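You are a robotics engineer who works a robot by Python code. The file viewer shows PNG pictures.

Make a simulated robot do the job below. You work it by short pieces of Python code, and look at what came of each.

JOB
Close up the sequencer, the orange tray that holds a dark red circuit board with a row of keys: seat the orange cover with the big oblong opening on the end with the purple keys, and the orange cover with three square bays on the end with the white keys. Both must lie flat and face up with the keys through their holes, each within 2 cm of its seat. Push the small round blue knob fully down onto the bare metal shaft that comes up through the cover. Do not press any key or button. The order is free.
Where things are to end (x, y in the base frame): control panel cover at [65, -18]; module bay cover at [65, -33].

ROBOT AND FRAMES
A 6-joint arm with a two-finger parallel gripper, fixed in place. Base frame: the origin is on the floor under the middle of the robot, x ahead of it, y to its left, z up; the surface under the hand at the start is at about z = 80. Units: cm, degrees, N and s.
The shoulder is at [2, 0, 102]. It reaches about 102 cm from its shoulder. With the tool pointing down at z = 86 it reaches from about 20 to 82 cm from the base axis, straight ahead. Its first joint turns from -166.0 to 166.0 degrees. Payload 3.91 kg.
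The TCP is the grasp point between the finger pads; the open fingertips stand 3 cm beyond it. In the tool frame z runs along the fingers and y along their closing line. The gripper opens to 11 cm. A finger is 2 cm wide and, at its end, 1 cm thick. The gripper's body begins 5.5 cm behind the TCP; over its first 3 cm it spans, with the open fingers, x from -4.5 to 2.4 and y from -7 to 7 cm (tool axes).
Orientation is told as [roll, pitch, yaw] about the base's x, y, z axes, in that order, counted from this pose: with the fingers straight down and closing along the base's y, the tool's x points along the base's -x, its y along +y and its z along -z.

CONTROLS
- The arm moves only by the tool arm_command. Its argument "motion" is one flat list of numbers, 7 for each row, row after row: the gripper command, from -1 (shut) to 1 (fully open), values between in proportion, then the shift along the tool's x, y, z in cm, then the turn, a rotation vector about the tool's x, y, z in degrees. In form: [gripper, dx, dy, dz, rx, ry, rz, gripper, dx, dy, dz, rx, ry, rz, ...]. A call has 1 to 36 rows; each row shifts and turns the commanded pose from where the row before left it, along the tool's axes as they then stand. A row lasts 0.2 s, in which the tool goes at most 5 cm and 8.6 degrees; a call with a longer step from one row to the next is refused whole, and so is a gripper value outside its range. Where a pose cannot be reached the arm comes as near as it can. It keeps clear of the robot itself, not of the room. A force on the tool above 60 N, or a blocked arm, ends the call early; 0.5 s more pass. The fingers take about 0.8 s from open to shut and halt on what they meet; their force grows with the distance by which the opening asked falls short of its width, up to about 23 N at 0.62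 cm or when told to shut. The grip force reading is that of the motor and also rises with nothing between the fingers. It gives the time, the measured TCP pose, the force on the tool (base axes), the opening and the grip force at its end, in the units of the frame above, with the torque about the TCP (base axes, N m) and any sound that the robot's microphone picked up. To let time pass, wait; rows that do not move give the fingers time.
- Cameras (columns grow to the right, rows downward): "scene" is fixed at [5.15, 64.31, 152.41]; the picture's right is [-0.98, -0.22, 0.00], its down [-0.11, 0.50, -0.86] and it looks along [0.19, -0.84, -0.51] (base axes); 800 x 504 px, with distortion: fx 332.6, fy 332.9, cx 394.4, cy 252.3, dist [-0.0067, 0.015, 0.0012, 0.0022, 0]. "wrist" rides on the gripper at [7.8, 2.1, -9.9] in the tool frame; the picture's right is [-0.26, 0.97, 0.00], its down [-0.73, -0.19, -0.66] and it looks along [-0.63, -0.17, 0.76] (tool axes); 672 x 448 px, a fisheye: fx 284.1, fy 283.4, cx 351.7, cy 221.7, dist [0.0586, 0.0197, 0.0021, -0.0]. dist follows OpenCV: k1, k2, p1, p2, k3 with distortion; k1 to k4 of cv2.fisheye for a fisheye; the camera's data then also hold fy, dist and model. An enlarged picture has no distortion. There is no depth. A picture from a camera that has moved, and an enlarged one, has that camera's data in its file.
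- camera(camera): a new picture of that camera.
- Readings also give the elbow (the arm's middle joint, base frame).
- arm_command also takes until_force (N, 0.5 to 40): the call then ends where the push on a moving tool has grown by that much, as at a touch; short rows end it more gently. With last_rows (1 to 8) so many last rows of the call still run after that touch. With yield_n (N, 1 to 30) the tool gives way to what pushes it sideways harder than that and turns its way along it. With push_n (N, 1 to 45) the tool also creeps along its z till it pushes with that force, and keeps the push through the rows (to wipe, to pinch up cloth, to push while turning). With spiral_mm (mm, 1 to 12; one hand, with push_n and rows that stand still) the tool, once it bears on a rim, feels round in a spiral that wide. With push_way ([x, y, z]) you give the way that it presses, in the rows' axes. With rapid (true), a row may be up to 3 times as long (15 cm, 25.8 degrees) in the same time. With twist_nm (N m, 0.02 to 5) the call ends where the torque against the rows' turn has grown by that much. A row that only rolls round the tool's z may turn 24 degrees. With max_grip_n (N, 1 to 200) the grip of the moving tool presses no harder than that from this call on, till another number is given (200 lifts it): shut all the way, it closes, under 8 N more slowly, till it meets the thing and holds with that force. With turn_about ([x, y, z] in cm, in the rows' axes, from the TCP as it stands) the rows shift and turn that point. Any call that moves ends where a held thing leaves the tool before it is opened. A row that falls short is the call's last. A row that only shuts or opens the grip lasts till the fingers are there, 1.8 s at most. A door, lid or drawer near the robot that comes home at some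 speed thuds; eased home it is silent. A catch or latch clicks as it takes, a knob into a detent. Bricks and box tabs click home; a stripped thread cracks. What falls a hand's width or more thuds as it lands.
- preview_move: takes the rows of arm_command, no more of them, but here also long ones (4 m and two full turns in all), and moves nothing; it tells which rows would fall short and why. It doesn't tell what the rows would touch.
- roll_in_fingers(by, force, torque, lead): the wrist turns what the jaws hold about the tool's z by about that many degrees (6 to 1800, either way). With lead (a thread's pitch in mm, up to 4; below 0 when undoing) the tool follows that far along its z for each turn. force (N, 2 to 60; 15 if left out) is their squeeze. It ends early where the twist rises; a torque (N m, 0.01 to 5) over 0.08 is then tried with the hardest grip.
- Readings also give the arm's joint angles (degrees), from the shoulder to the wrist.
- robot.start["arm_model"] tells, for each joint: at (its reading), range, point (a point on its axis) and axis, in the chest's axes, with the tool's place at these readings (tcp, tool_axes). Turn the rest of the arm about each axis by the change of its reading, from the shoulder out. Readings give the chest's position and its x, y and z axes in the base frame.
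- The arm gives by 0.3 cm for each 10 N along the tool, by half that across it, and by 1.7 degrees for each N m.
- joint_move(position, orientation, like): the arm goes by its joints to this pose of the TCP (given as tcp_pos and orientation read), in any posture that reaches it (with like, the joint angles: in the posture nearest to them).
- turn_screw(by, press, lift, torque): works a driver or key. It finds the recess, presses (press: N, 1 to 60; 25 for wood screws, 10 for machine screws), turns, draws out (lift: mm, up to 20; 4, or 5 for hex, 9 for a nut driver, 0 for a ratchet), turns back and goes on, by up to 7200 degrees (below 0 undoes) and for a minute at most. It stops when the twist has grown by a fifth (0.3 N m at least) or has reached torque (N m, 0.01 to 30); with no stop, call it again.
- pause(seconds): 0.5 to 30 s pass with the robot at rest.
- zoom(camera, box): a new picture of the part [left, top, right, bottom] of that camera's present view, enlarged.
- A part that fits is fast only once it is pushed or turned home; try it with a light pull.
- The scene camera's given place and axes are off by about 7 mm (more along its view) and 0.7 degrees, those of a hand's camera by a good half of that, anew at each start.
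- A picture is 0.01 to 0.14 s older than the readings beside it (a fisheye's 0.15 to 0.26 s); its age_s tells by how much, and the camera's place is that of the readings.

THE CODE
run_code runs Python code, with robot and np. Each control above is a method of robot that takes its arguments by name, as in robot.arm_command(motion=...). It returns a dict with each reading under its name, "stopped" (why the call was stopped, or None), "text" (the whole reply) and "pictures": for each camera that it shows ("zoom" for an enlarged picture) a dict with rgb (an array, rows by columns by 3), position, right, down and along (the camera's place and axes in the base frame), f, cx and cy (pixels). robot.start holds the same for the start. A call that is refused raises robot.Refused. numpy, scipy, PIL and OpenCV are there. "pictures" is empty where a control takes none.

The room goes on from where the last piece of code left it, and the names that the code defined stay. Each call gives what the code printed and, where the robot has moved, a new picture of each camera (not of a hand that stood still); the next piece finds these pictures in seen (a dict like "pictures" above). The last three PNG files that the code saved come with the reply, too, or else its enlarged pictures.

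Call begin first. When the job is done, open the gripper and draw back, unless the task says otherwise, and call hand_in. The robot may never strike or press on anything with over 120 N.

Request:
begin()

```text
The code runs in /workdir/runs/start0.
time: 0.0
tcp_pos: [41.69, -15.41, 108.66]
orientation: [0.0, -0.2, -0.1]
ft_force: [-0.1, 0.1, 0.2]
wrist_torque: [0.0, 0.02, -0.01]
width: 11.0
grip_force: 0.0
joint angles: [21.2, 11.2, 0.0, 96.0, 0.0, 72.7, -21.1]
elbow: [6.99, -2.11, 143.96]
chest position: [-0.06, -0.03, 102.02]
chest axes: [[1.0, -0.0002, 0.0], [0.0002, 1.0, 0.0], [0.0, 0.0, 1.0]]
at 0 s; pictures: scene, wrist
```

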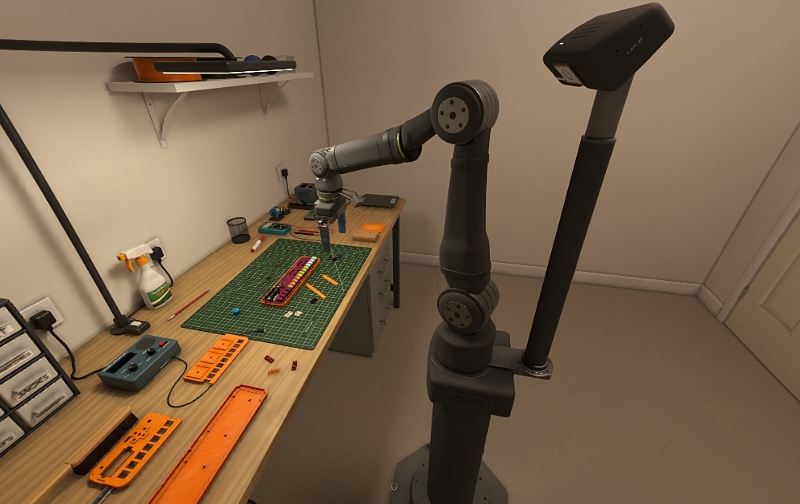

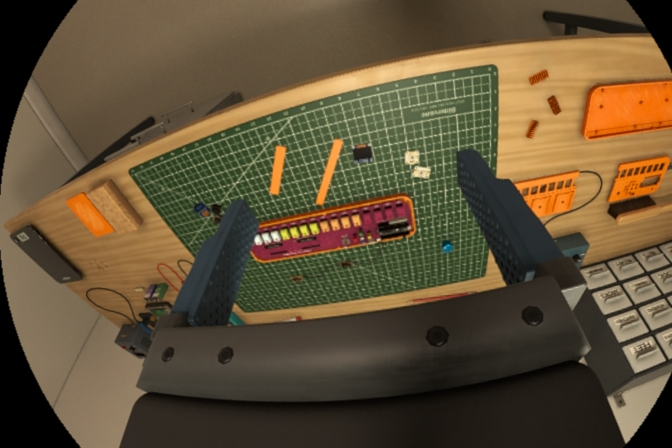

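```python
import numpy as np, cv2
from PIL import Image
print(robot.start.keys())
for k,v in robot.start['pictures'].items():
    print(k,{a:b for a,b in v.items() if a!='rgb'})
print(robot.start['arm_model'])
def save(p,name):
    Image.fromarray(p['rgb']).save(name)
z1=robot.zoom(camera='scene',box=[220,230,370,330]); save(z1['pictures']['zoom'],'a.png')
z2=robot.zoom(camera='scene',box=[60,310,310,504]); save(z2['pictures']['zoom'],'b.png')
z3=robot.zoom(camera='wrist',box=[235,150,475,310]); save(z3['pictures']['zoom'],'c.png')
print({a:b for a,b in z3['pictures']['zoom'].items() if a!='rgb'}, z3['pictures']['zoom']['rgb'].shape)
print(z3['text'])
```

```text
dict_keys(['stopped', 'text', 'time', 'tcp_pos', 'orientation', 'ft_force', 'wrist_torque', 'width', 'grip_force', 'joint angles', 'elbow', 'chest position', 'chest axes', 'pictures', 'arm_model'])
scene {'position': array([  5.15,  64.31, 152.41]), 'right': array([-0.9752, -0.2215,  0.    ]), 'down': array([-0.113 ,  0.4974, -0.8601]), 'along': array([ 0.1905, -0.8388, -0.5101]), 'f': 332.6, 'cx': 394.4, 'cy': 252.3, 'fy': 332.9, 'dist': array([-0.0067,  0.015 ,  0.0012,  0.0022,  0.    ]), 'model': 'radial', 'age_s': 0.104}
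wrist {'position': array([ 33.87, -13.36, 118.47]), 'right': array([0.2574, 0.9663, 0.    ]), 'down': array([ 0.7277, -0.1938,  0.658 ]), 'along': array([ 0.6358, -0.1694, -0.7531]), 'f': 284.1, 'cx': 351.7, 'cy': 221.7, 'fy': 283.4, 'dist': array([ 0.0586,  0.0197,  0.0021, -0.    ]), 'model': 'fisheye', 'age_s': 0.232}
{'at': [21.19, 11.24, 0.0, 95.95, 0.02, 72.72, -21.13], 'range': [[-164.0, 164.0], [-84.0, 118.0], [0.0, 0.0], [2.0, 152.0], [-164.0, 164.0], [-115.0, 115.0], [-172.0, 172.0]], 'point': [[2.0, 0.0, -17.0], [2.0, 0.0, 0.0], [4.29, -0.89, 12.36], [6.89, -1.9, 41.78], [17.46, -6.0, 35.13], [41.69, -15.39, 27.09], [41.7, -15.39, 20.09]], 'axis': [[0.0, 0.0, -1.0], [0.3615, 0.9324, 0.0], [0.0, 0.0, 0.0], [0.3615, 0.9324, 0.0], [0.8907, -0.3454, -0.2955], [0.3616, 0.9323, 0.0003], [0.0016, -0.0002, -1.0]], 'slides': [False, False, False, False, False, False, False], 'tcp': [41.72, -15.39, 6.59], 'tool_axes': [[-1.0, 0.0012, -0.0016], [0.0012, 1.0, -0.0002], [0.0016, -0.0002, -1.0]]}
{'position': array([ 33.87, -13.36, 118.47]), 'right': array([0.2574, 0.9663, 0.    ]), 'down': array([ 0.7277, -0.1938,  0.658 ]), 'along': array([ 0.6358, -0.1694, -0.7531]), 'f': 735.8, 'cx': 325.6, 'cy': 311.5, 'age_s': 0.232} (672, 672, 3)
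2.59 times; it has an f, cx and cy of its own
at 0 s; pictures: a.png, b.png, c.png
```

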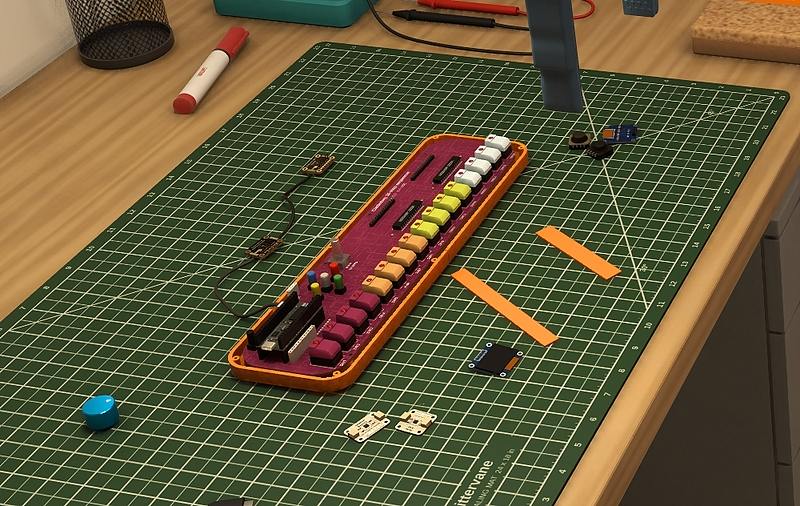

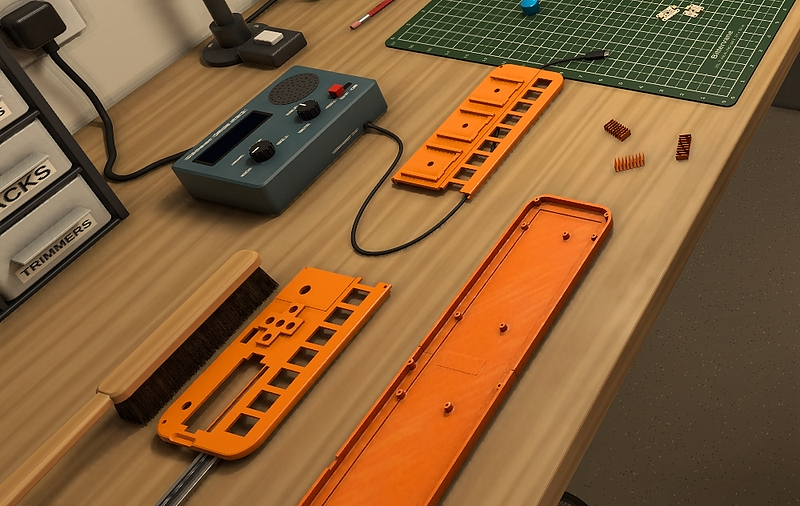

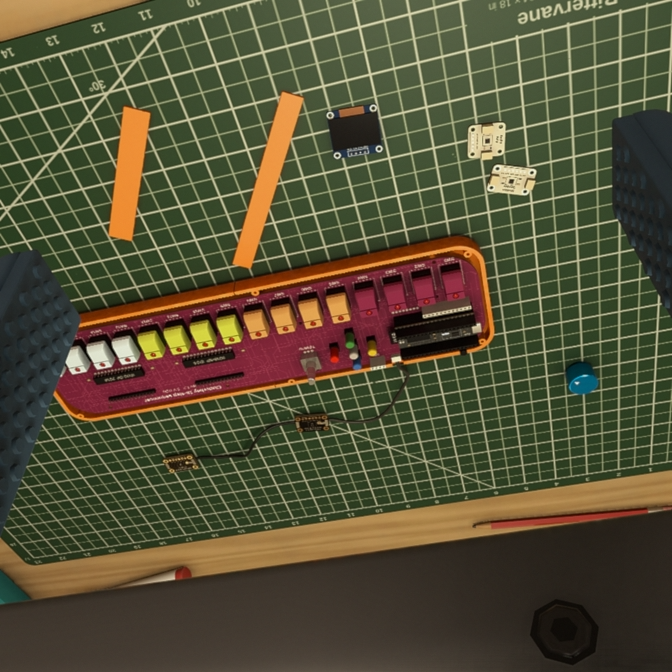

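```python
from scipy.spatial.transform import Rotation as Rot
R0=np.diag([-1.,1,-1])
def RofO(o): return Rot.from_euler('xyz',o,degrees=True).as_matrix()@R0
def OofR(R): return Rot.from_matrix(R@R0).as_euler('xyz',degrees=True)
def ray(p,uv):
    uv=np.array(uv,float).reshape(-1,1,2)
    K=np.array([[p['f'],0,p['cx']],[0,p.get('fy',p['f']),p['cy']],[0,0,1]])
    if p.get('model')=='fisheye': n=cv2.fisheye.undistortPoints(uv,K,np.array(p['dist'],float))
    elif p.get('model')=='radial': n=cv2.undistortPoints(uv,K,np.array(p['dist'],float))
    else: n=cv2.undistortPoints(uv,K,None)
    n=n.reshape(-1,2)
    d=n[:,:1]*p['right']+n[:,1:]*p['down']+p['along']
    return d/np.linalg.norm(d,axis=1,keepdims=True)
def hit(p,uv,z):
    d=ray(p,uv); t=(z-p['position'][2])/d[:,2]
    return p['position']+d*t[:,None]
def proj(p,X):
    X=np.array(X,float).reshape(-1,3)-p['position']
    c=np.stack([X@p['right'],X@p['down'],X@p['along']],1)
    K=np.array([[p['f'],0,p['cx']],[0,p.get('fy',p['f']),p['cy']],[0,0,1]])
    if p.get('model')=='fisheye':
        r=np.hypot(c[:,0],c[:,1])+1e-12; th=np.arctan2(r,c[:,2]); k=p['dist']
        td=th*(1+k[0]*th**2+k[1]*th**4+k[2]*th**6+k[3]*th**8)
        return np.stack([K[0,0]*td*c[:,0]/r+K[0,2],K[1,1]*td*c[:,1]/r+K[1,2]],1)
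    u,_=cv2.projectPoints(c,np.zeros(3),np.zeros(3),K,np.array(p['dist'],float) if 'dist' in p else None)
    return u.reshape(-1,2)
def tri(obs):
    A=np.zeros((3,3));b=np.zeros(3)
    for p,uv in obs:
        d=ray(p,uv)[0];M=np.eye(3)-np.outer(d,d);A+=M;b+=M@p['position']
    X=np.linalg.solve(A,b)
    return X,[np.round(proj(p,X)[0]-uv,1) for p,uv in obs]
np.set_printoptions(precision=2,suppress=True,linewidth=150)
a=z1['pictures']['zoom'];b=z2['pictures']['zoom'];c=z3['pictures']['zoom']
print('knob',tri([(a,(100,406)),(c,(583,382))]))
print('shaft',tri([(a,(337,241)),(c,(312,383))]))
print('strip',tri([(a,(558,340)),(c,(304,97))]))
print('tray',hit(a,[(232,360),(340,385),(528,148),(440,134)],82))
print('bay',hit(b,[(393,183),(470,198),(563,75),(497,65)],80.5))
print('ctl',hit(b,[(157,435),(240,462),(391,286),(305,268)],80.5))
s=robot.start['pictures']['scene']
print('lampbase',hit(s,[(128,327)],80))
print('edge',hit(s,[(240,504),(405,198)],80))
z=robot.zoom(camera='scene',box=[70,400,200,504]); save(z['pictures']['zoom'],'a.png')
z=robot.zoom(camera='scene',box=[160,315,290,415]); save(z['pictures']['zoom'],'b.png')
z=robot.zoom(camera='scene',box=[0,0,340,340]); save(z['pictures']['zoom'],'c.png')
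```

```text
knob (array([74.56, -5.47, 81.92]), [array([-10.4, -11. ]), array([ -1.6, -13.6])])
shaft (array([ 67.56, -23.38,  83.81]), [array([-11. , -11.6]), array([ -1.5, -16.9])])
strip (array([ 49.37, -19.09,  80.73]), [array([-14.4,  -5.2]), array([ -7.5, -18.8])])
tray [[ 67.54 -10.58  82.  ]
 [ 59.33  -9.85  82.  ]
 [ 59.35 -39.58  82.  ]
 [ 67.13 -40.    82.  ]]
bay [[70.99 20.78 80.5 ]
 [62.4  20.61 80.5 ]
 [63.24  4.08 80.5 ]
 [71.55  4.36 80.5 ]]
ctl [[71.24 44.28 80.5 ]
 [63.41 44.39 80.5 ]
 [63.   30.05 80.5 ]
 [71.82 30.3  80.5 ]]
lampbase [[102.88   7.64  80.  ]]
edge [[  40.08   41.67   80.  ]
 [  39.99 -117.25   80.  ]]
at 0 s; pictures: a.png, b.png, c.png
```

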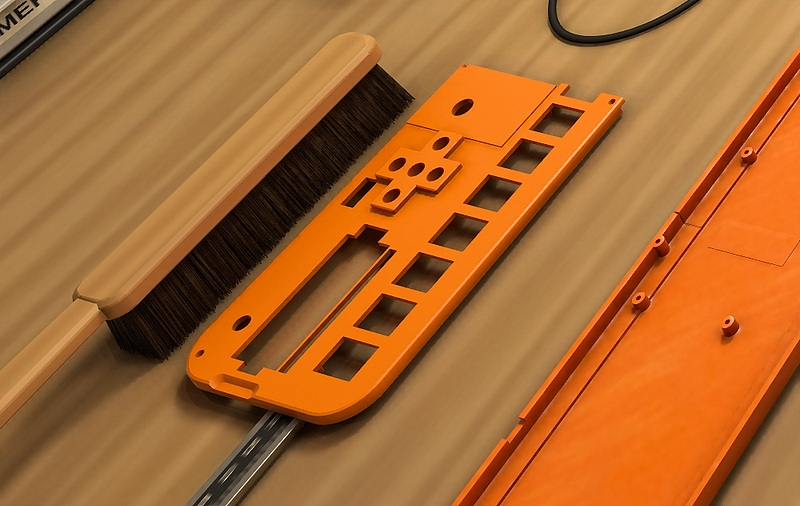

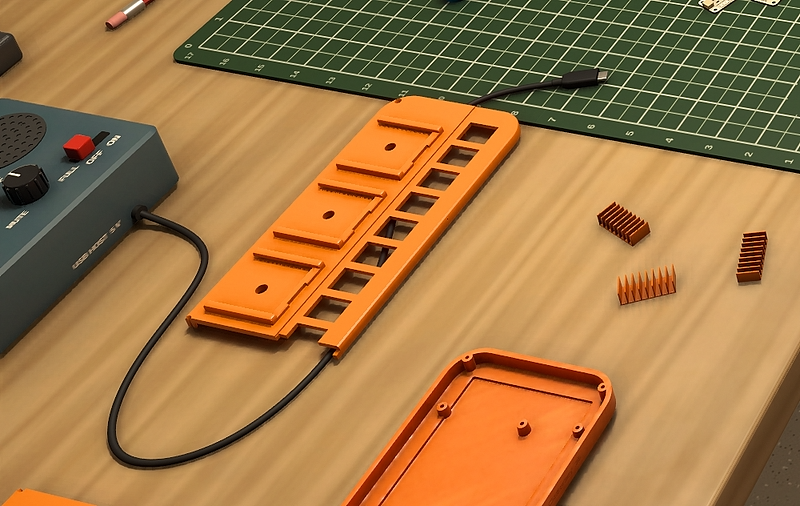

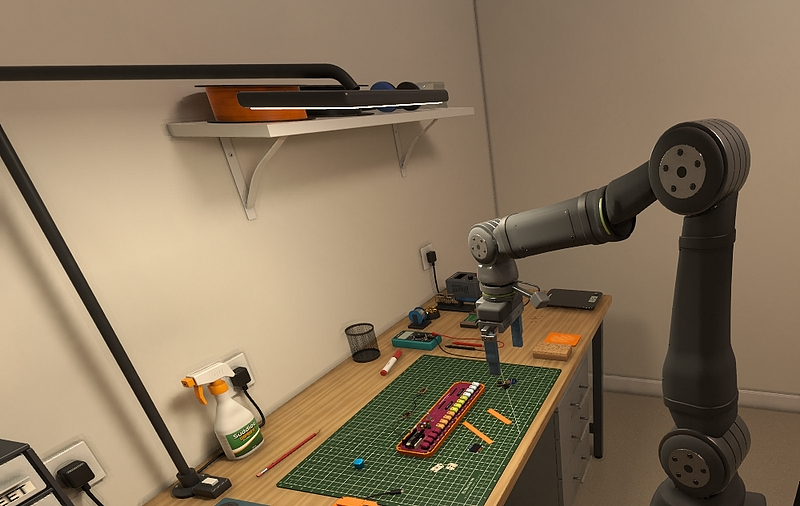

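```python
state={'r':robot.start,'g':1.0}
def cur():
    r=state['r']; return np.array(r['tcp_pos'],float),RofO(r['orientation'])
def rows_to(p0,Ra,p1,Rb,g,step=3.0,astep=6.0,nmin=1):
    rv=Rot.from_matrix(Ra.T@Rb).as_rotvec(degrees=True)
    n=int(max(nmin,np.ceil(np.linalg.norm(p1-p0)/step),np.ceil(np.linalg.norm(rv)/astep)))
    rows=[];R=Ra.copy()
    for i in range(n):
        d=R.T@((p1-p0)/n); rows.append([g,*d,*(rv/n)]); R=R@Rot.from_rotvec(rv/n,degrees=True).as_matrix()
    return rows
def show(r):
    print('t',r['time'],'pos',r['tcp_pos'],'ori',r['orientation'],'F',r['ft_force'],'T',r['wrist_torque'],'w',r['width'],'gf',r['grip_force'],'stop',r['stopped'])
def cmd(rows,quiet=False,**kw):
    r=robot.arm_command(motion=[float(x) for row in rows for x in row],**kw); state['r']=r; state['g']=rows[-1][0]
    if not quiet: show(r)
    for l in r['text'].split('\n'):
        if any(w in l.lower() for w in ['sound','click','thud','short','heard']): print('  >>',l)
    return r
def goto(pos,ori=None,g=None,step=3.0,astep=6.0,**kw):
    p0,Ra=cur(); Rb=Ra if ori is None else RofO(ori)
    if g is None: g=state['g']
    rows=rows_to(p0,Ra,np.array(pos,float),Rb,g,step,astep)
    for i in range(0,len(rows),36):
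        r=cmd(rows[i:i+36],**kw)
        if r['stopped']: break
    return r
views={}
def cam(name,camera='wrist'):
    r=robot.camera(camera=camera); p=r['pictures'][camera]; p['tcp']=cur(); views[name]=p; return p
def zoom(name,box,camera='wrist',out=True):
    r=robot.zoom(camera=camera,box=[int(x) for x in box]); p=r['pictures']['zoom']; p['tcp']=cur(); p['cam']=camera; views[name]=p
    if out: save(p,name+'.png')
    return p
def zoomat(name,X,half,camera='wrist',out=True):
    p=robot.camera(camera=camera)['pictures'][camera]; u=proj(p,X)[0]
    H,W=p['rgb'].shape[:2]
    u=np.clip(u,[half,half],[W-half,H-half])
    return zoom(name,[u[0]-half,u[1]-half,u[0]+half,u[1]+half],camera,out)
r=goto([60,-25,100],[0,15,0])
print(r['text'])
p=cam('t1')
```

```text
t 2.1 pos [60.12, -24.92, 99.8] ori [0.2, 15.1, -0.1] F [1.3, -0.2, 0.0] T [-0.01, 0.0, 0.01] w 11.0 gf 0.0 stop None
time: 2.1
tcp_pos: [60.12, -24.92, 99.8]
orientation: [0.2, 15.1, -0.1]
ft_force: [1.3, -0.2, 0.0]
wrist_torque: [-0.01, 0.0, 0.01]
width: 11.0
grip_force: 0.0
joint angles: [21.6, 49.4, 0.0, 53.7, -5.2, 91.1, -20.9]
elbow: [29.77, -10.95, 131.31]
joints allow a turn about the tool's z of: [190.0, -150.0]
chest position: [-0.06, -0.03, 102.02]
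chest axes: [[1.0, 0.0, -0.0001], [0.0, 1.0, 0.0], [0.0001, 0.0, 1.0]]
at 2 s; pictures: scene, wrist
```

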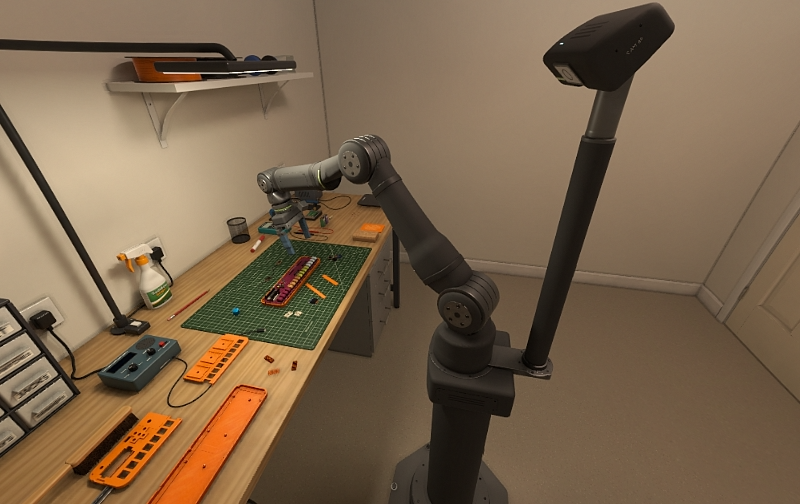

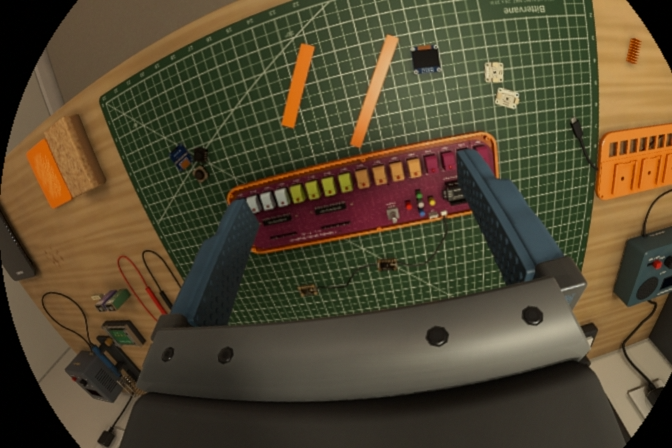

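```python
r=goto([68,-20,93],[0,18,0])
p=cam('t2')
zoomat('t2a',[65,-17.5,82],115)
r=goto([68,-34,93],[0,18,0])
p=cam('t3')
zoomat('t3a',[65,-32.5,82],115)
```

```text
t 3.4 pos [67.71, -20.0, 93.11] ori [-0.4, 17.9, 0.0] F [0.2, -0.6, 0.0] T [-0.03, 0.0, 0.04] w 11.0 gf 0.0 stop None
t 4.9 pos [68.33, -34.1, 92.77] ori [0.2, 17.9, 0.2] F [-0.4, -0.1, -0.1] T [0.02, -0.01, -0.03] w 11.0 gf 0.1 stop None
at 5 s; pictures: scene, wrist, t2a.png, t3a.png
```

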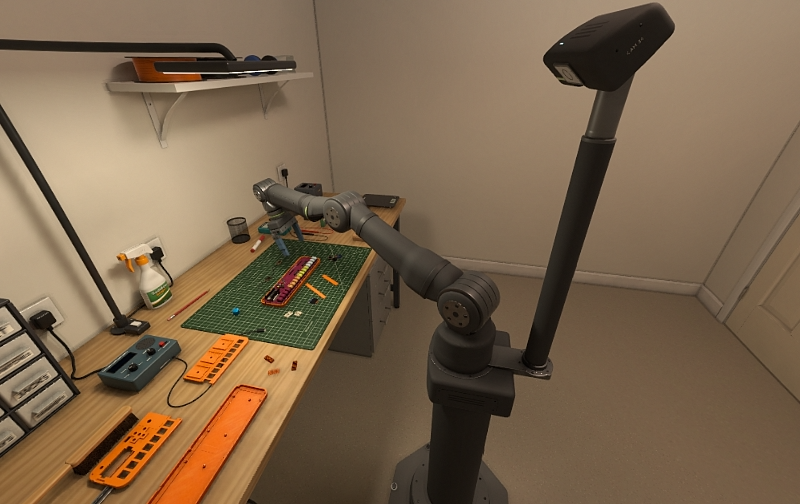

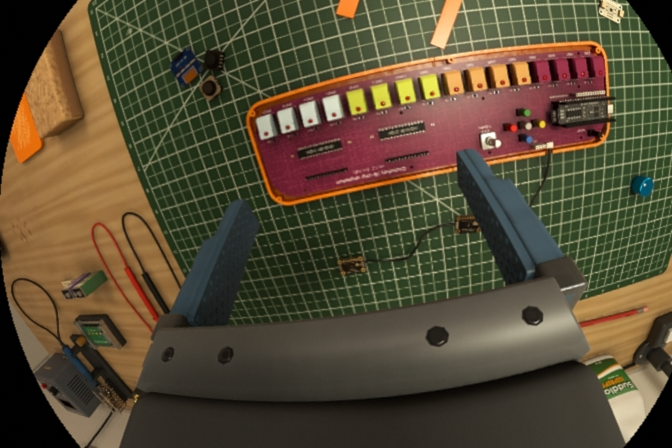

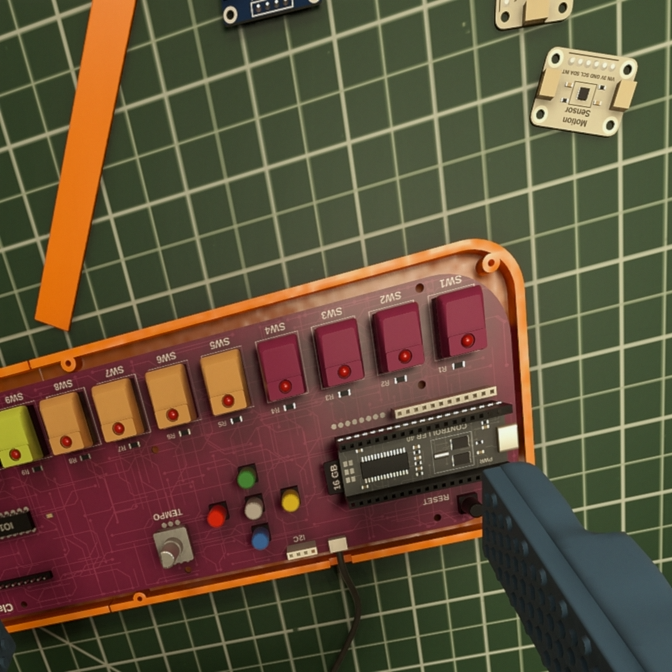

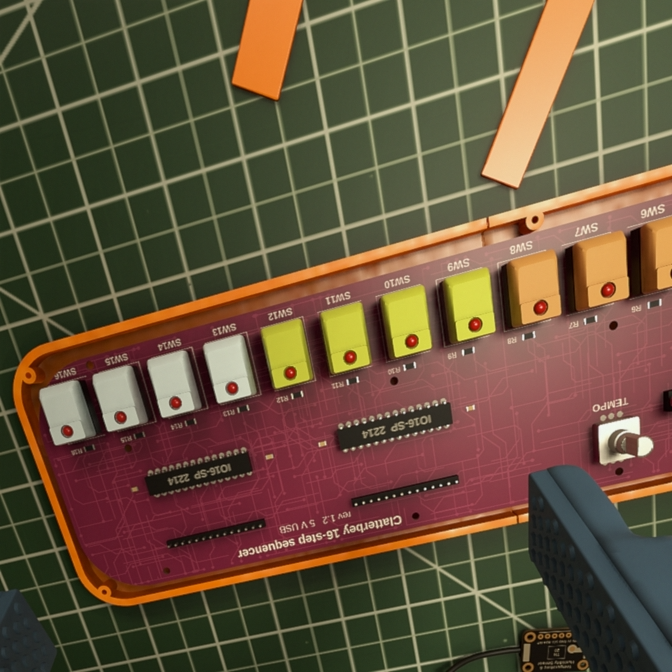

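```python
r=goto([65,-24,94],[0,0,-90])
p=cam('t4'); save(p,'t4.png')
zoomat('t4a',[65,-22,82],130)
r=goto([65,-36,94],[0,0,-90])
p=cam('t5')
zoomat('t5a',[65,-34,82],130)
print(r['text'])
```

```text
t 8.6 pos [64.92, -23.87, 94.03] ori [0.0, 0.1, -90.1] F [0.6, -0.8, -0.2] T [-0.04, -0.01, -0.02] w 11.0 gf 0.0 stop None
t 10.2 pos [64.86, -36.03, 94.11] ori [-0.1, 0.1, -90.0] F [0.2, 0.1, 0.2] T [-0.03, 0.01, 0.04] w 11.0 gf 0.1 stop None
time: 10.2
tcp_pos: [64.86, -36.03, 94.11]
orientation: [-0.1, 0.1, -90.0]
ft_force: [0.2, 0.1, 0.2]
wrist_torque: [-0.03, 0.01, 0.04]
width: 11.0
grip_force: 0.1
joint angles: [29.9, 58.4, 0.0, 44.6, 0.1, 77.1, 60.0]
elbow: [31.78, -17.27, 126.45]
joints allow a turn about the tool's z of: [110.0, -230.0]
chest position: [-0.06, -0.03, 102.02]
chest axes: [[1.0, 0.0, 0.0], [0.0, 1.0, 0.0], [0.0, 0.0, 1.0]]
at 10 s; pictures: scene, wrist, t4.png, t4a.png, t5a.png
```

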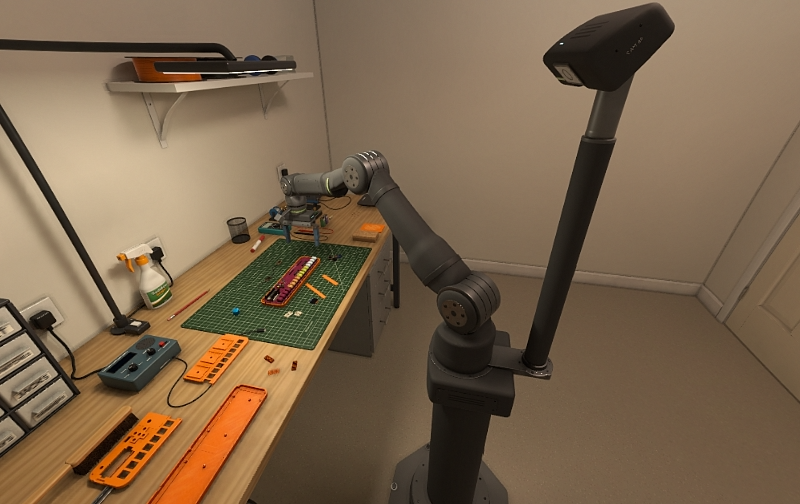

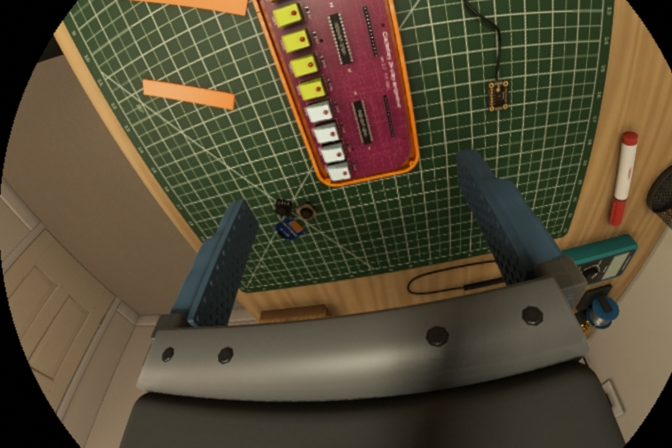

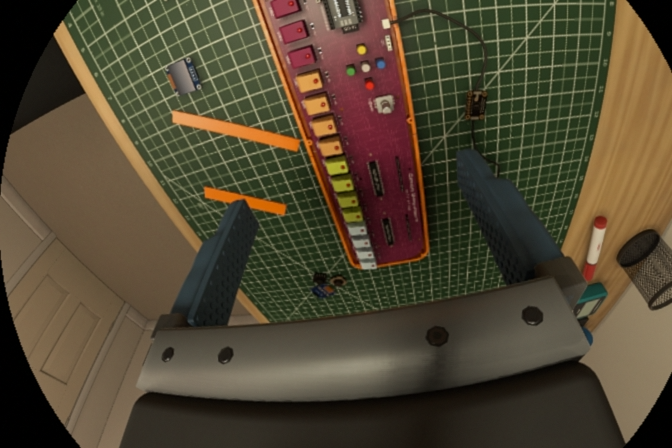

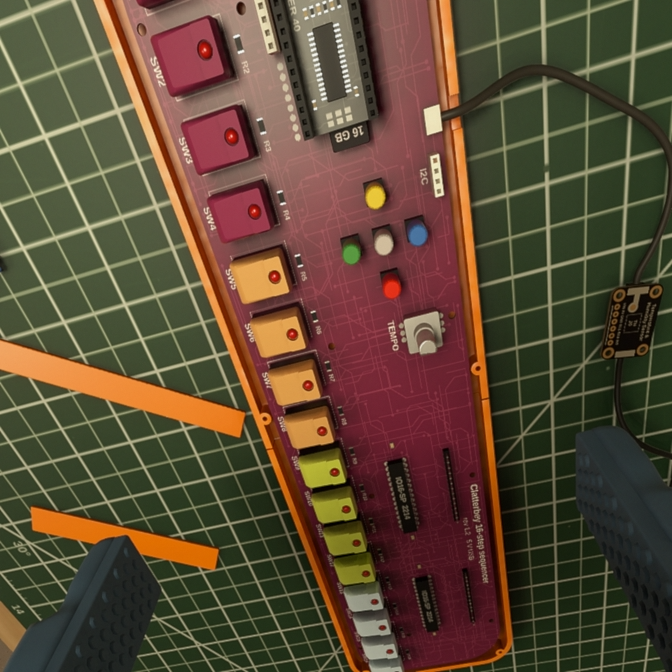

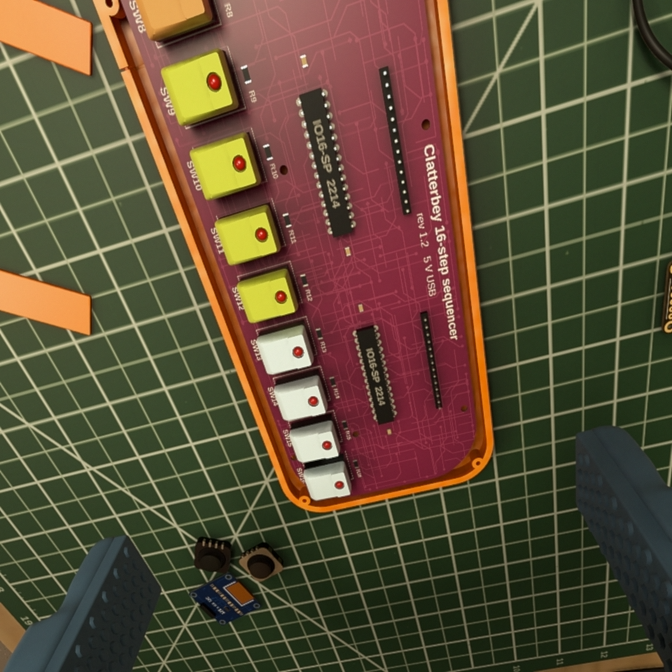

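```python
r=goto([65,-30,95],[0,0,0])
r=goto([65,-24,94],[0,0,90])
p=cam('t6')
zoomat('t6a',[65,-26,82],130)
r=goto([65,-13,94],[0,0,90])
p=cam('t7')
zoomat('t7a',[65,-15,82],130)
print(r['text'])
```

```text
t 13.6 pos [65.13, -29.98, 94.99] ori [-0.2, 0.1, 0.2] F [0.4, 0.5, 0.1] T [0.0, -0.04, 0.05] w 11.0 gf 0.1 stop None
t 17.0 pos [64.92, -24.15, 93.95] ori [-0.4, 0.1, 89.9] F [-0.2, 0.3, -0.5] T [0.04, 0.0, 0.0] w 11.0 gf 0.0 stop None
t 18.3 pos [64.95, -12.85, 94.33] ori [0.3, -0.3, 89.8] F [-0.5, 0.1, 0.5] T [-0.04, 0.0, -0.01] w 11.0 gf 0.1 stop None
time: 18.3
tcp_pos: [64.95, -12.85, 94.33]
orientation: [0.3, -0.3, 89.8]
ft_force: [-0.5, 0.1, 0.5]
wrist_torque: [-0.04, 0.0, -0.01]
width: 11.0
grip_force: 0.1
joint angles: [11.6, 46.9, 0.0, 65.7, 0.1, 67.7, -101.5]
elbow: [29.91, -5.79, 132.87]
joints allow a turn about the tool's z of: [270.0, -70.0]
chest position: [-0.06, -0.02, 102.02]
chest axes: [[1.0, 0.0, 0.0], [0.0, 1.0, -0.0001], [0.0, 0.0001, 1.0]]
at 18 s; pictures: scene, wrist, t6a.png, t7a.png
```

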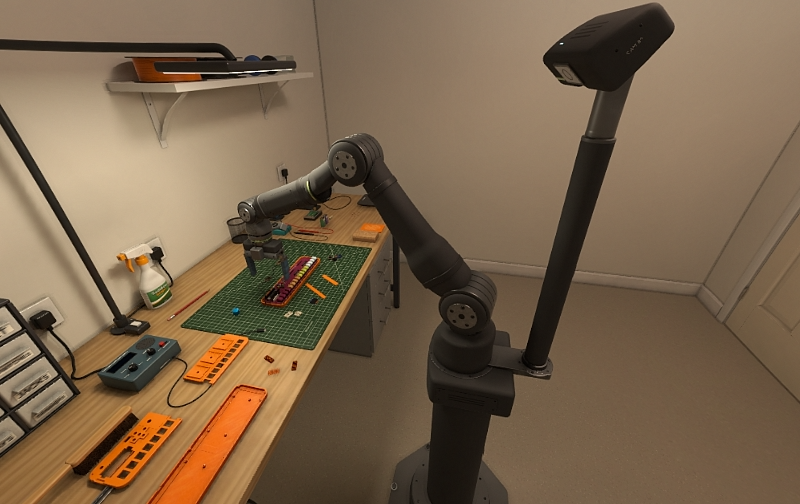

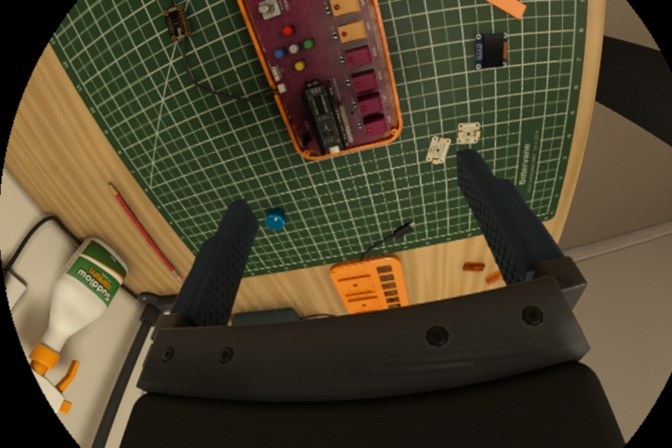

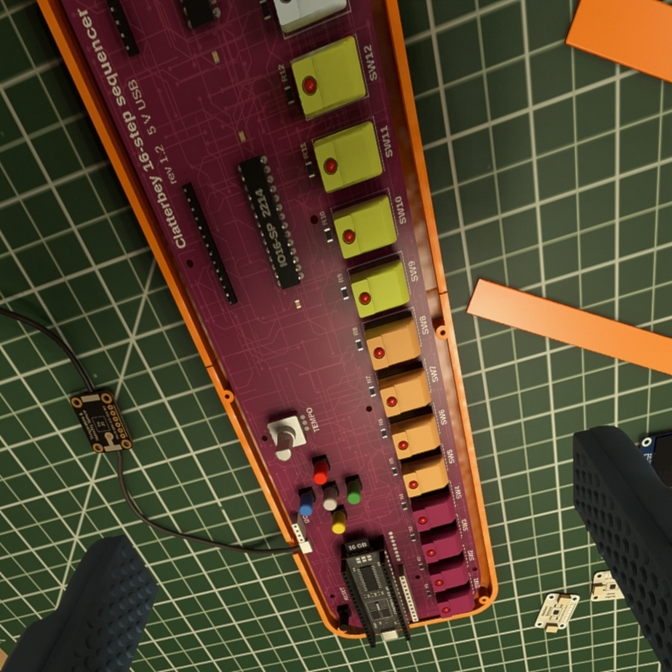

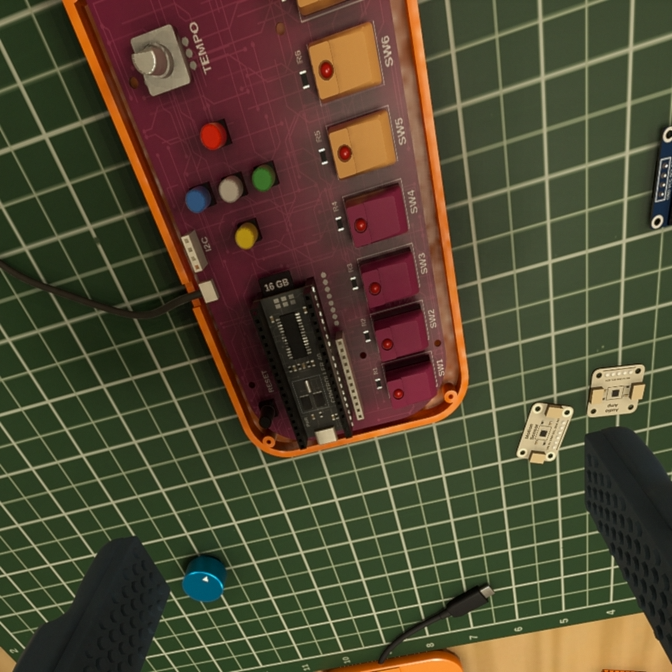

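```python
from scipy.optimize import least_squares
obs={
't2a':dict(L1=(468,340),L2=(405,356),L3=(344,371),L4=(286,386),L5=(228,401),L6=(173,414),L7=(119,428),L8=(66,441),L9=(15,454),A=(490,263),B=(68,364),C=(139,598),S1=(35,319),S2=(68,331),red=(216,517),yel=(291,501),blu=(260,540),grn=(246,478),gry=(253,510)),
't3a':dict(L16=(67,431),L15=(120,417),L14=(175,403),L13=(232,388),L12=(290,373),L11=(349,357),L10=(412,341),L9=(475,324),L8=(541,307),L7=(608,290),B=(534,219),D=(29,375),E=(105,592),S1=(481,176),S2=(517,188)),
't4a':dict(L2=(205,49),L3=(231,136),L4=(254,211),L5=(274,277),L6=(292,334),L7=(307,385),L8=(321,431),L9=(334,471),L10=(345,508),L11=(355,542),L12=(364,573),B=(265,419),C=(477,368),E=(499,652),S1=(241,437),S2=(245,412),red=(392,289),yel=(375,197),blu=(418,235),grn=(351,254),gry=(384,245)),
't5a':dict(L9=(214,82),L10=(239,162),L11=(261,234),L12=(280,297),L13=(298,352),L14=(313,401),L15=(327,445),L16=(339,484),D=(305,500),E=(478,463),S1=(90,75),S2=(92,34)),
't6a':dict(L12=(310,85),L11=(331,166),L10=(349,236),L9=(365,298),L8=(379,353),L7=(392,401),L6=(403,445),L5=(413,484),L4=(423,520),L3=(431,552),L2=(439,582),L1=(446,609),B=(442,332),C=(228,397),A=(484,600),S1=(479,279),S2=(467,311),red=(320,478),yel=(339,527),blu=(305,510),grn=(354,497),gry=(330,504)),
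't7a':dict(L6=(326,70),L5=(345,153),L4=(361,225),L3=(375,288),L2=(387,344),L1=(399,394),A=(451,396),F=(268,442),red=(211,136),yel=(245,238),blu=(197,200),grn=(263,179),gry=(230,190)),
}
# refine LED centres automatically
def refine_led(img,uv,r=9):
    u,v=uv; P=img[v-r:v+r+1,u-r:u+r+1].astype(float)
    m=(P[...,1]<0.45*P[...,0])&(P[...,2]<0.45*P[...,0])&(P[...,2]<P[...,1]+12)
    m=cv2.morphologyEx(m.astype(np.uint8),cv2.MORPH_CLOSE,np.ones((5,5),np.uint8))
    ys,xs=np.nonzero(m)
    return (u-r+xs.mean(),v-r+ys.mean()) if len(xs)>10 else uv
for vn,o in obs.items():
    for k in o:
        if k[0]=='L' and int(k[1:])>4:
            o[k]=refine_led(views[vn]['rgb'],o[k])
def camR(p): return np.stack([p['right'],p['down'],p['along']],1)
def corr(p,cal,extra=None):
    q=dict(p); Rc=camR(p)
    q['position']=p['position']+Rc@cal[:3]
    Rn=Rc@Rot.from_rotvec(cal[3:6],degrees=True).as_matrix()
    if extra is not None:
        q['position']=q['position']+extra[:3]; Rn=Rot.from_rotvec(extra[3:],degrees=True).as_matrix()@Rn
    q['right'],q['down'],q['along']=Rn.T
    return q
def BA(obs,cal0=np.zeros(6),sp=0.03,sa=0.05,fixcal=False,verbose=True):
    names=sorted({k for o in obs.values() for k in o if sum(k in oo for oo in obs.values())>1}); vs=list(obs)
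    X0=np.array([tri([(corr(views[v],cal0),obs[v][k]) for v in vs if k in obs[v]])[0] for k in names])
    def f(x,det=False):
        cal=x[:6];ex=x[6:6+6*len(vs)].reshape(-1,6);X=x[6+6*len(vs):].reshape(-1,3);res=[]
        for i,v in enumerate(vs):
            ks=[k for k in obs[v] if k in names]
            res.append((proj(corr(views[v],cal,ex[i]),X[[names.index(k) for k in ks]])-np.array([obs[v][k] for k in ks])).ravel()/0.8)
        if det: return res
        pr=(cal-cal0)*1e3 if fixcal else np.r_[cal[:3]/0.4,cal[3:]/0.5]
        return np.concatenate(res+[pr,(ex[:,:3]/sp).ravel(),(ex[:,3:]/sa).ravel()])
    s=least_squares(f,np.r_[cal0,np.zeros(6*len(vs)),X0.ravel()],loss='soft_l1',f_scale=2)
    x=s.x; ex=x[6:6+6*len(vs)].reshape(-1,6)
    if verbose:
        print('cal',x[:6]); 
        for v,e,rr in zip(vs,ex,f(x,True)): print(v,e,'rms px',round(0.8*np.sqrt((rr**2).mean()),2))
    return x[:6],dict(zip(names,x[6+6*len(vs):].reshape(-1,3))),dict(zip(vs,ex))
CAL,PT,EX=BA(obs)
for k,v in PT.items(): print(k,v)
```

```text
cal [ 0.24 -0.57  0.31  0.31  0.17 -0.07]
t2a [-0.09 -0.02  0.03 -0.01  0.06  0.03] rms px 0.49
t3a [ 0.07  0.34  0.01  0.07 -0.05 -0.01] rms px 0.44
t4a [-0.02  0.01 -0.01 -0.    0.02  0.26] rms px 0.64
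t5a [ 0.   -0.06 -0.01 -0.03 -0.01 -0.01] rms px 1.64
t6a [-0.05 -0.03 -0.02 -0.03  0.04 -1.87] rms px 0.48
t7a [ 0.39  0.01 -0.01  0.01 -0.08 -0.01] rms px 0.38
A [ 61.88 -11.18  81.53]
B [ 61.4  -24.75  81.53]
C [ 69.85 -24.81  81.65]
D [ 61.62 -41.07  81.36]
E [ 69.34 -41.09  81.51]
L1 [ 63.79 -12.32  82.8 ]
L10 [ 63.69 -28.84  82.9 ]
L11 [ 63.68 -30.67  82.89]
L12 [ 63.67 -32.49  82.9 ]
L13 [ 63.64 -34.34  82.81]
L14 [ 63.62 -36.18  82.82]
L15 [ 63.61 -38.    82.86]
L16 [ 63.6  -39.86  82.83]
L2 [ 63.79 -14.16  82.8 ]
L3 [ 63.77 -16.01  82.82]
L4 [ 63.75 -17.85  82.87]
L5 [ 63.74 -19.7   82.88]
L6 [ 63.73 -21.52  82.9 ]
L7 [ 63.72 -23.35  82.9 ]
L8 [ 63.71 -25.19  82.91]
L9 [ 63.7  -27.01  82.91]
S1 [ 59.72 -25.77  80.29]
S2 [ 60.31 -24.81  80.2 ]
blu [ 68.4  -19.73  82.77]
grn [ 66.26 -19.71  82.73]
gry [ 67.32 -19.72  82.8 ]
red [ 67.3  -21.02  82.8 ]
yel [ 67.35 -18.43  82.72]
at 18 s; pictures: none, as the robot has not moved
```

```python
def pause(s=0.6,quiet=False):
    r=robot.pause(seconds=s); state['r']=r
    if not quiet: show(r)
    return r
pause(1.0)
zoomat('t7b',[65,-15,82],130)
for n in ['t7a','t7b']:
    print({a:b for a,b in views[n].items() if a not in('rgb','tcp')})
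    print([np.round(refine_led(views[n]['rgb'],uv),1) for uv in [(326,70),(345,153)]])
pause(1.0)
zoomat('t7c',[65,-15,82],130,out=False)
n='t7c'
print({a:b for a,b in views[n].items() if a not in('rgb','tcp')})
print([np.round(refine_led(views[n]['rgb'],uv),1) for uv in [(326,70),(345,153)]])
```

```text
t 19.3 pos [64.97, -12.89, 94.34] ori [0.3, -0.4, 89.8] F [-0.2, -0.1, 0.5] T [0.02, 0.0, 0.02] w 11.0 gf 0.0 stop None
{'position': array([ 62.95, -20.78, 104.07]), 'right': array([-0.97,  0.26,  0.01]), 'down': array([0.2 , 0.73, 0.66]), 'along': array([ 0.17,  0.63, -0.75]), 'f': 573.4, 'cx': 361.3, 'cy': 584.0, 'age_s': 0.213, 'cam': 'wrist'}
[array([326. ,  69.8]), array([344.5, 152. ])]
{'position': array([ 62.96, -20.87, 104.1 ]), 'right': array([-0.97,  0.26,  0.01]), 'down': array([0.2 , 0.73, 0.66]), 'along': array([ 0.17,  0.64, -0.75]), 'f': 573.4, 'cx': 358.5, 'cy': 583.6, 'age_s': 0.242, 'cam': 'wrist'}
[array([320.1,  63.2]), array([338.9, 146.6])]
t 20.3 pos [64.97, -12.89, 94.34] ori [0.3, -0.4, 89.8] F [0.7, -0.1, -1.0] T [0.03, 0.03, 0.0] w 11.0 gf 0.1 stop None
{'position': array([ 62.96, -20.87, 104.1 ]), 'right': array([-0.97,  0.26,  0.01]), 'down': array([0.2 , 0.73, 0.66]), 'along': array([ 0.17,  0.64, -0.75]), 'f': 573.4, 'cx': 358.5, 'cy': 583.6, 'age_s': 0.238, 'cam': 'wrist'}
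[array([320.1,  63.2]), array([338.9, 146.6])]
at 20 s; pictures: scene, wrist, t7b.png
```

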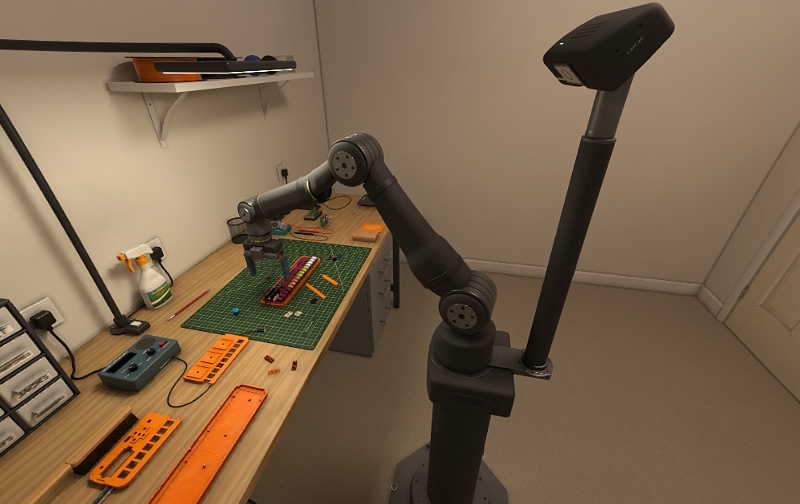

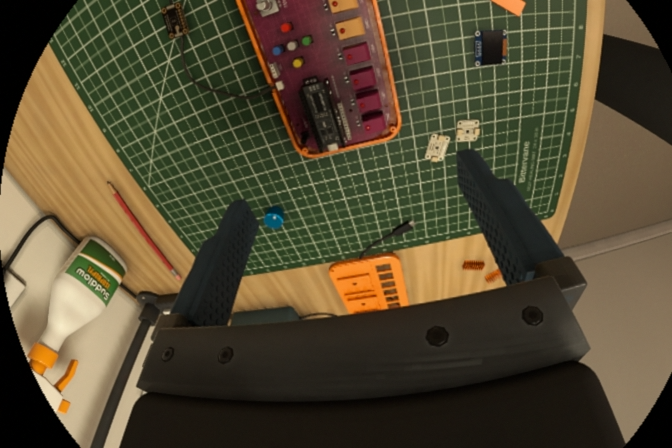

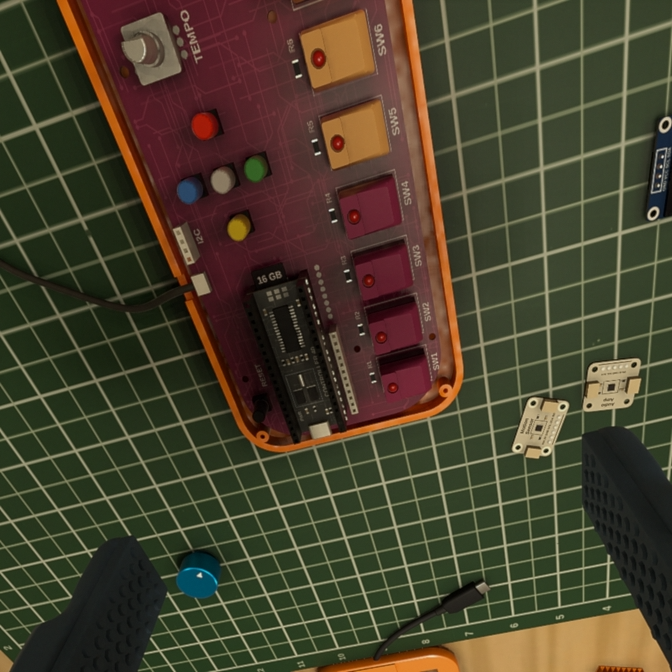

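```python
state['cp'],state['cR']=cur()
LOG=[]
def cmd(rows,quiet=False,**kw):
    r=robot.arm_command(motion=[float(x) for row in rows for x in row],**kw); state['r']=r; state['g']=rows[-1][0]
    for row in rows:
        state['cp']=state['cp']+state['cR']@np.array(row[1:4]); state['cR']=state['cR']@Rot.from_rotvec(row[4:7],degrees=True).as_matrix()
    if r['stopped'] or kw.get('push_n') or kw.get('yield_n'): state['cp'],state['cR']=cur()
    if not quiet: show(r)
    for l in r['text'].split('\n'):
        if any(w in l.lower() for w in ['sound','click','thud','short','heard']): print('  >>',l)
    return r
def goto(pos,ori=None,g=None,step=3.0,astep=6.0,settle=True,**kw):
    p0,Ra=state['cp'],state['cR']; Rb=Ra if ori is None else (RofO(ori) if np.size(ori)==3 else ori)
    if g is None: g=state['g']
    rows=rows_to(p0,Ra,np.array(pos,float),Rb,g,step,astep)
    for i in range(0,len(rows),36):
        r=cmd(rows[i:i+36],quiet=settle,**kw)
        if r['stopped']: print('STOPPED',r['stopped']); show(r); break
    if settle:
        r=pause(0.7); LOG.append((state['cp'].copy(),OofR(state['cR']),r['tcp_pos'],r['orientation']))
    return r
_zoom=zoom
def zoom(name,box,camera='wrist',out=True):
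    p=_zoom(name,box,camera,out); p['cmd']=(state['cp'].copy(),state['cR'].copy()); return p
views['t7b']['cmd']=(state['cp'].copy(),state['cR'].copy())
goto([65,-18,89],[0,0,90]); zoomat('u1',[65,-20,82],130,out=False)
goto([65,-24,94],[0,0,90]); zoomat('u2',[65,-26,82],130,out=False)
goto([65,-33,90],[0,0,90]); zoomat('u3',[65,-34,82],130,out=False)
goto([67,-33,93],[0,15,0]); zoomat('u4',[65,-32.5,82],115,out=False)
goto([67,-20,93],[0,15,0]); zoomat('u5',[65,-17.5,82],115,out=False)
goto([65,-36,94],[0,0,-90]); zoomat('u6',[65,-34,82],130,out=False)
goto([65,-31,89],[0,0,-90]); zoomat('u7',[65,-29,82],130,out=False)
goto([65,-24,94],[0,0,-90]); zoomat('u8',[65,-22,82],130,out=False)
goto([65,-18,89],[0,0,-90]); zoomat('u9',[65,-16,82],130)
for l in LOG: print(np.array(l[2])-l[0],np.array(l[3])-l[1])
```

```text
t 21.9 pos [64.99, -18.15, 88.93] ori [0.2, 0.2, 89.8] F [0.6, 0.0, 0.4] T [-0.01, 0.01, 0.0] w 11.0 gf 0.1 stop None
t 23.7 pos [65.0, -24.05, 93.77] ori [0.3, 0.2, 89.8] F [-0.4, 0.7, 0.4] T [0.01, 0.0, -0.01] w 11.0 gf 0.1 stop None
t 25.5 pos [65.12, -33.14, 89.93] ori [0.3, 0.2, 89.8] F [-0.5, -0.2, 0.1] T [0.0, -0.01, -0.04] w 11.0 gf 0.1 stop None
t 29.8 pos [67.04, -33.03, 92.86] ori [-0.3, 15.0, 0.0] F [-0.2, -0.6, 0.4] T [-0.02, -0.01, -0.02] w 11.0 gf 0.0 stop None
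t 32.0 pos [66.96, -19.87, 92.83] ori [-0.3, 15.0, 0.0] F [-0.5, 0.2, -0.3] T [-0.03, 0.04, -0.02] w 11.0 gf 0.1 stop None
t 36.2 pos [65.25, -36.09, 93.97] ori [0.1, -0.4, -90.2] F [-0.3, 0.3, 0.7] T [-0.03, 0.0, 0.0] w 11.0 gf 0.1 stop None
t 38.0 pos [65.27, -30.88, 88.82] ori [0.1, -0.4, -90.2] F [0.3, 0.1, -0.7] T [0.0, 0.01, 0.02] w 11.0 gf 0.1 stop None
t 39.7 pos [65.08, -24.01, 93.86] ori [0.1, -0.3, -90.1] F [-1.3, 0.4, 0.3] T [-0.01, 0.01, -0.04] w 11.0 gf 0.0 stop None
t 41.5 pos [65.11, -17.86, 89.03] ori [0.1, -0.4, -90.1] F [0.1, -0.2, 0.8] T [0.03, -0.04, -0.02] w 11.0 gf 0.1 stop None
[-0.01 -0.15 -0.07] [ 0.2  0.2 -0.2]
[-0.   -0.05 -0.23] [ 0.3  0.2 -0.2]
[ 0.12 -0.14 -0.07] [ 0.3  0.2 -0.2]
[ 0.04 -0.03 -0.14] [-0.3 -0.   0. ]
[-0.04  0.13 -0.17] [-0.3 -0.   0. ]
[ 0.25 -0.09 -0.03] [ 0.1 -0.4 -0.2]
[ 0.27  0.12 -0.18] [ 0.1 -0.4 -0.2]
[ 0.08 -0.01 -0.14] [ 0.1 -0.3 -0.1]
[0.11 0.14 0.03] [ 0.1 -0.4 -0.1]
at 42 s; pictures: scene, wrist, u9.png
```

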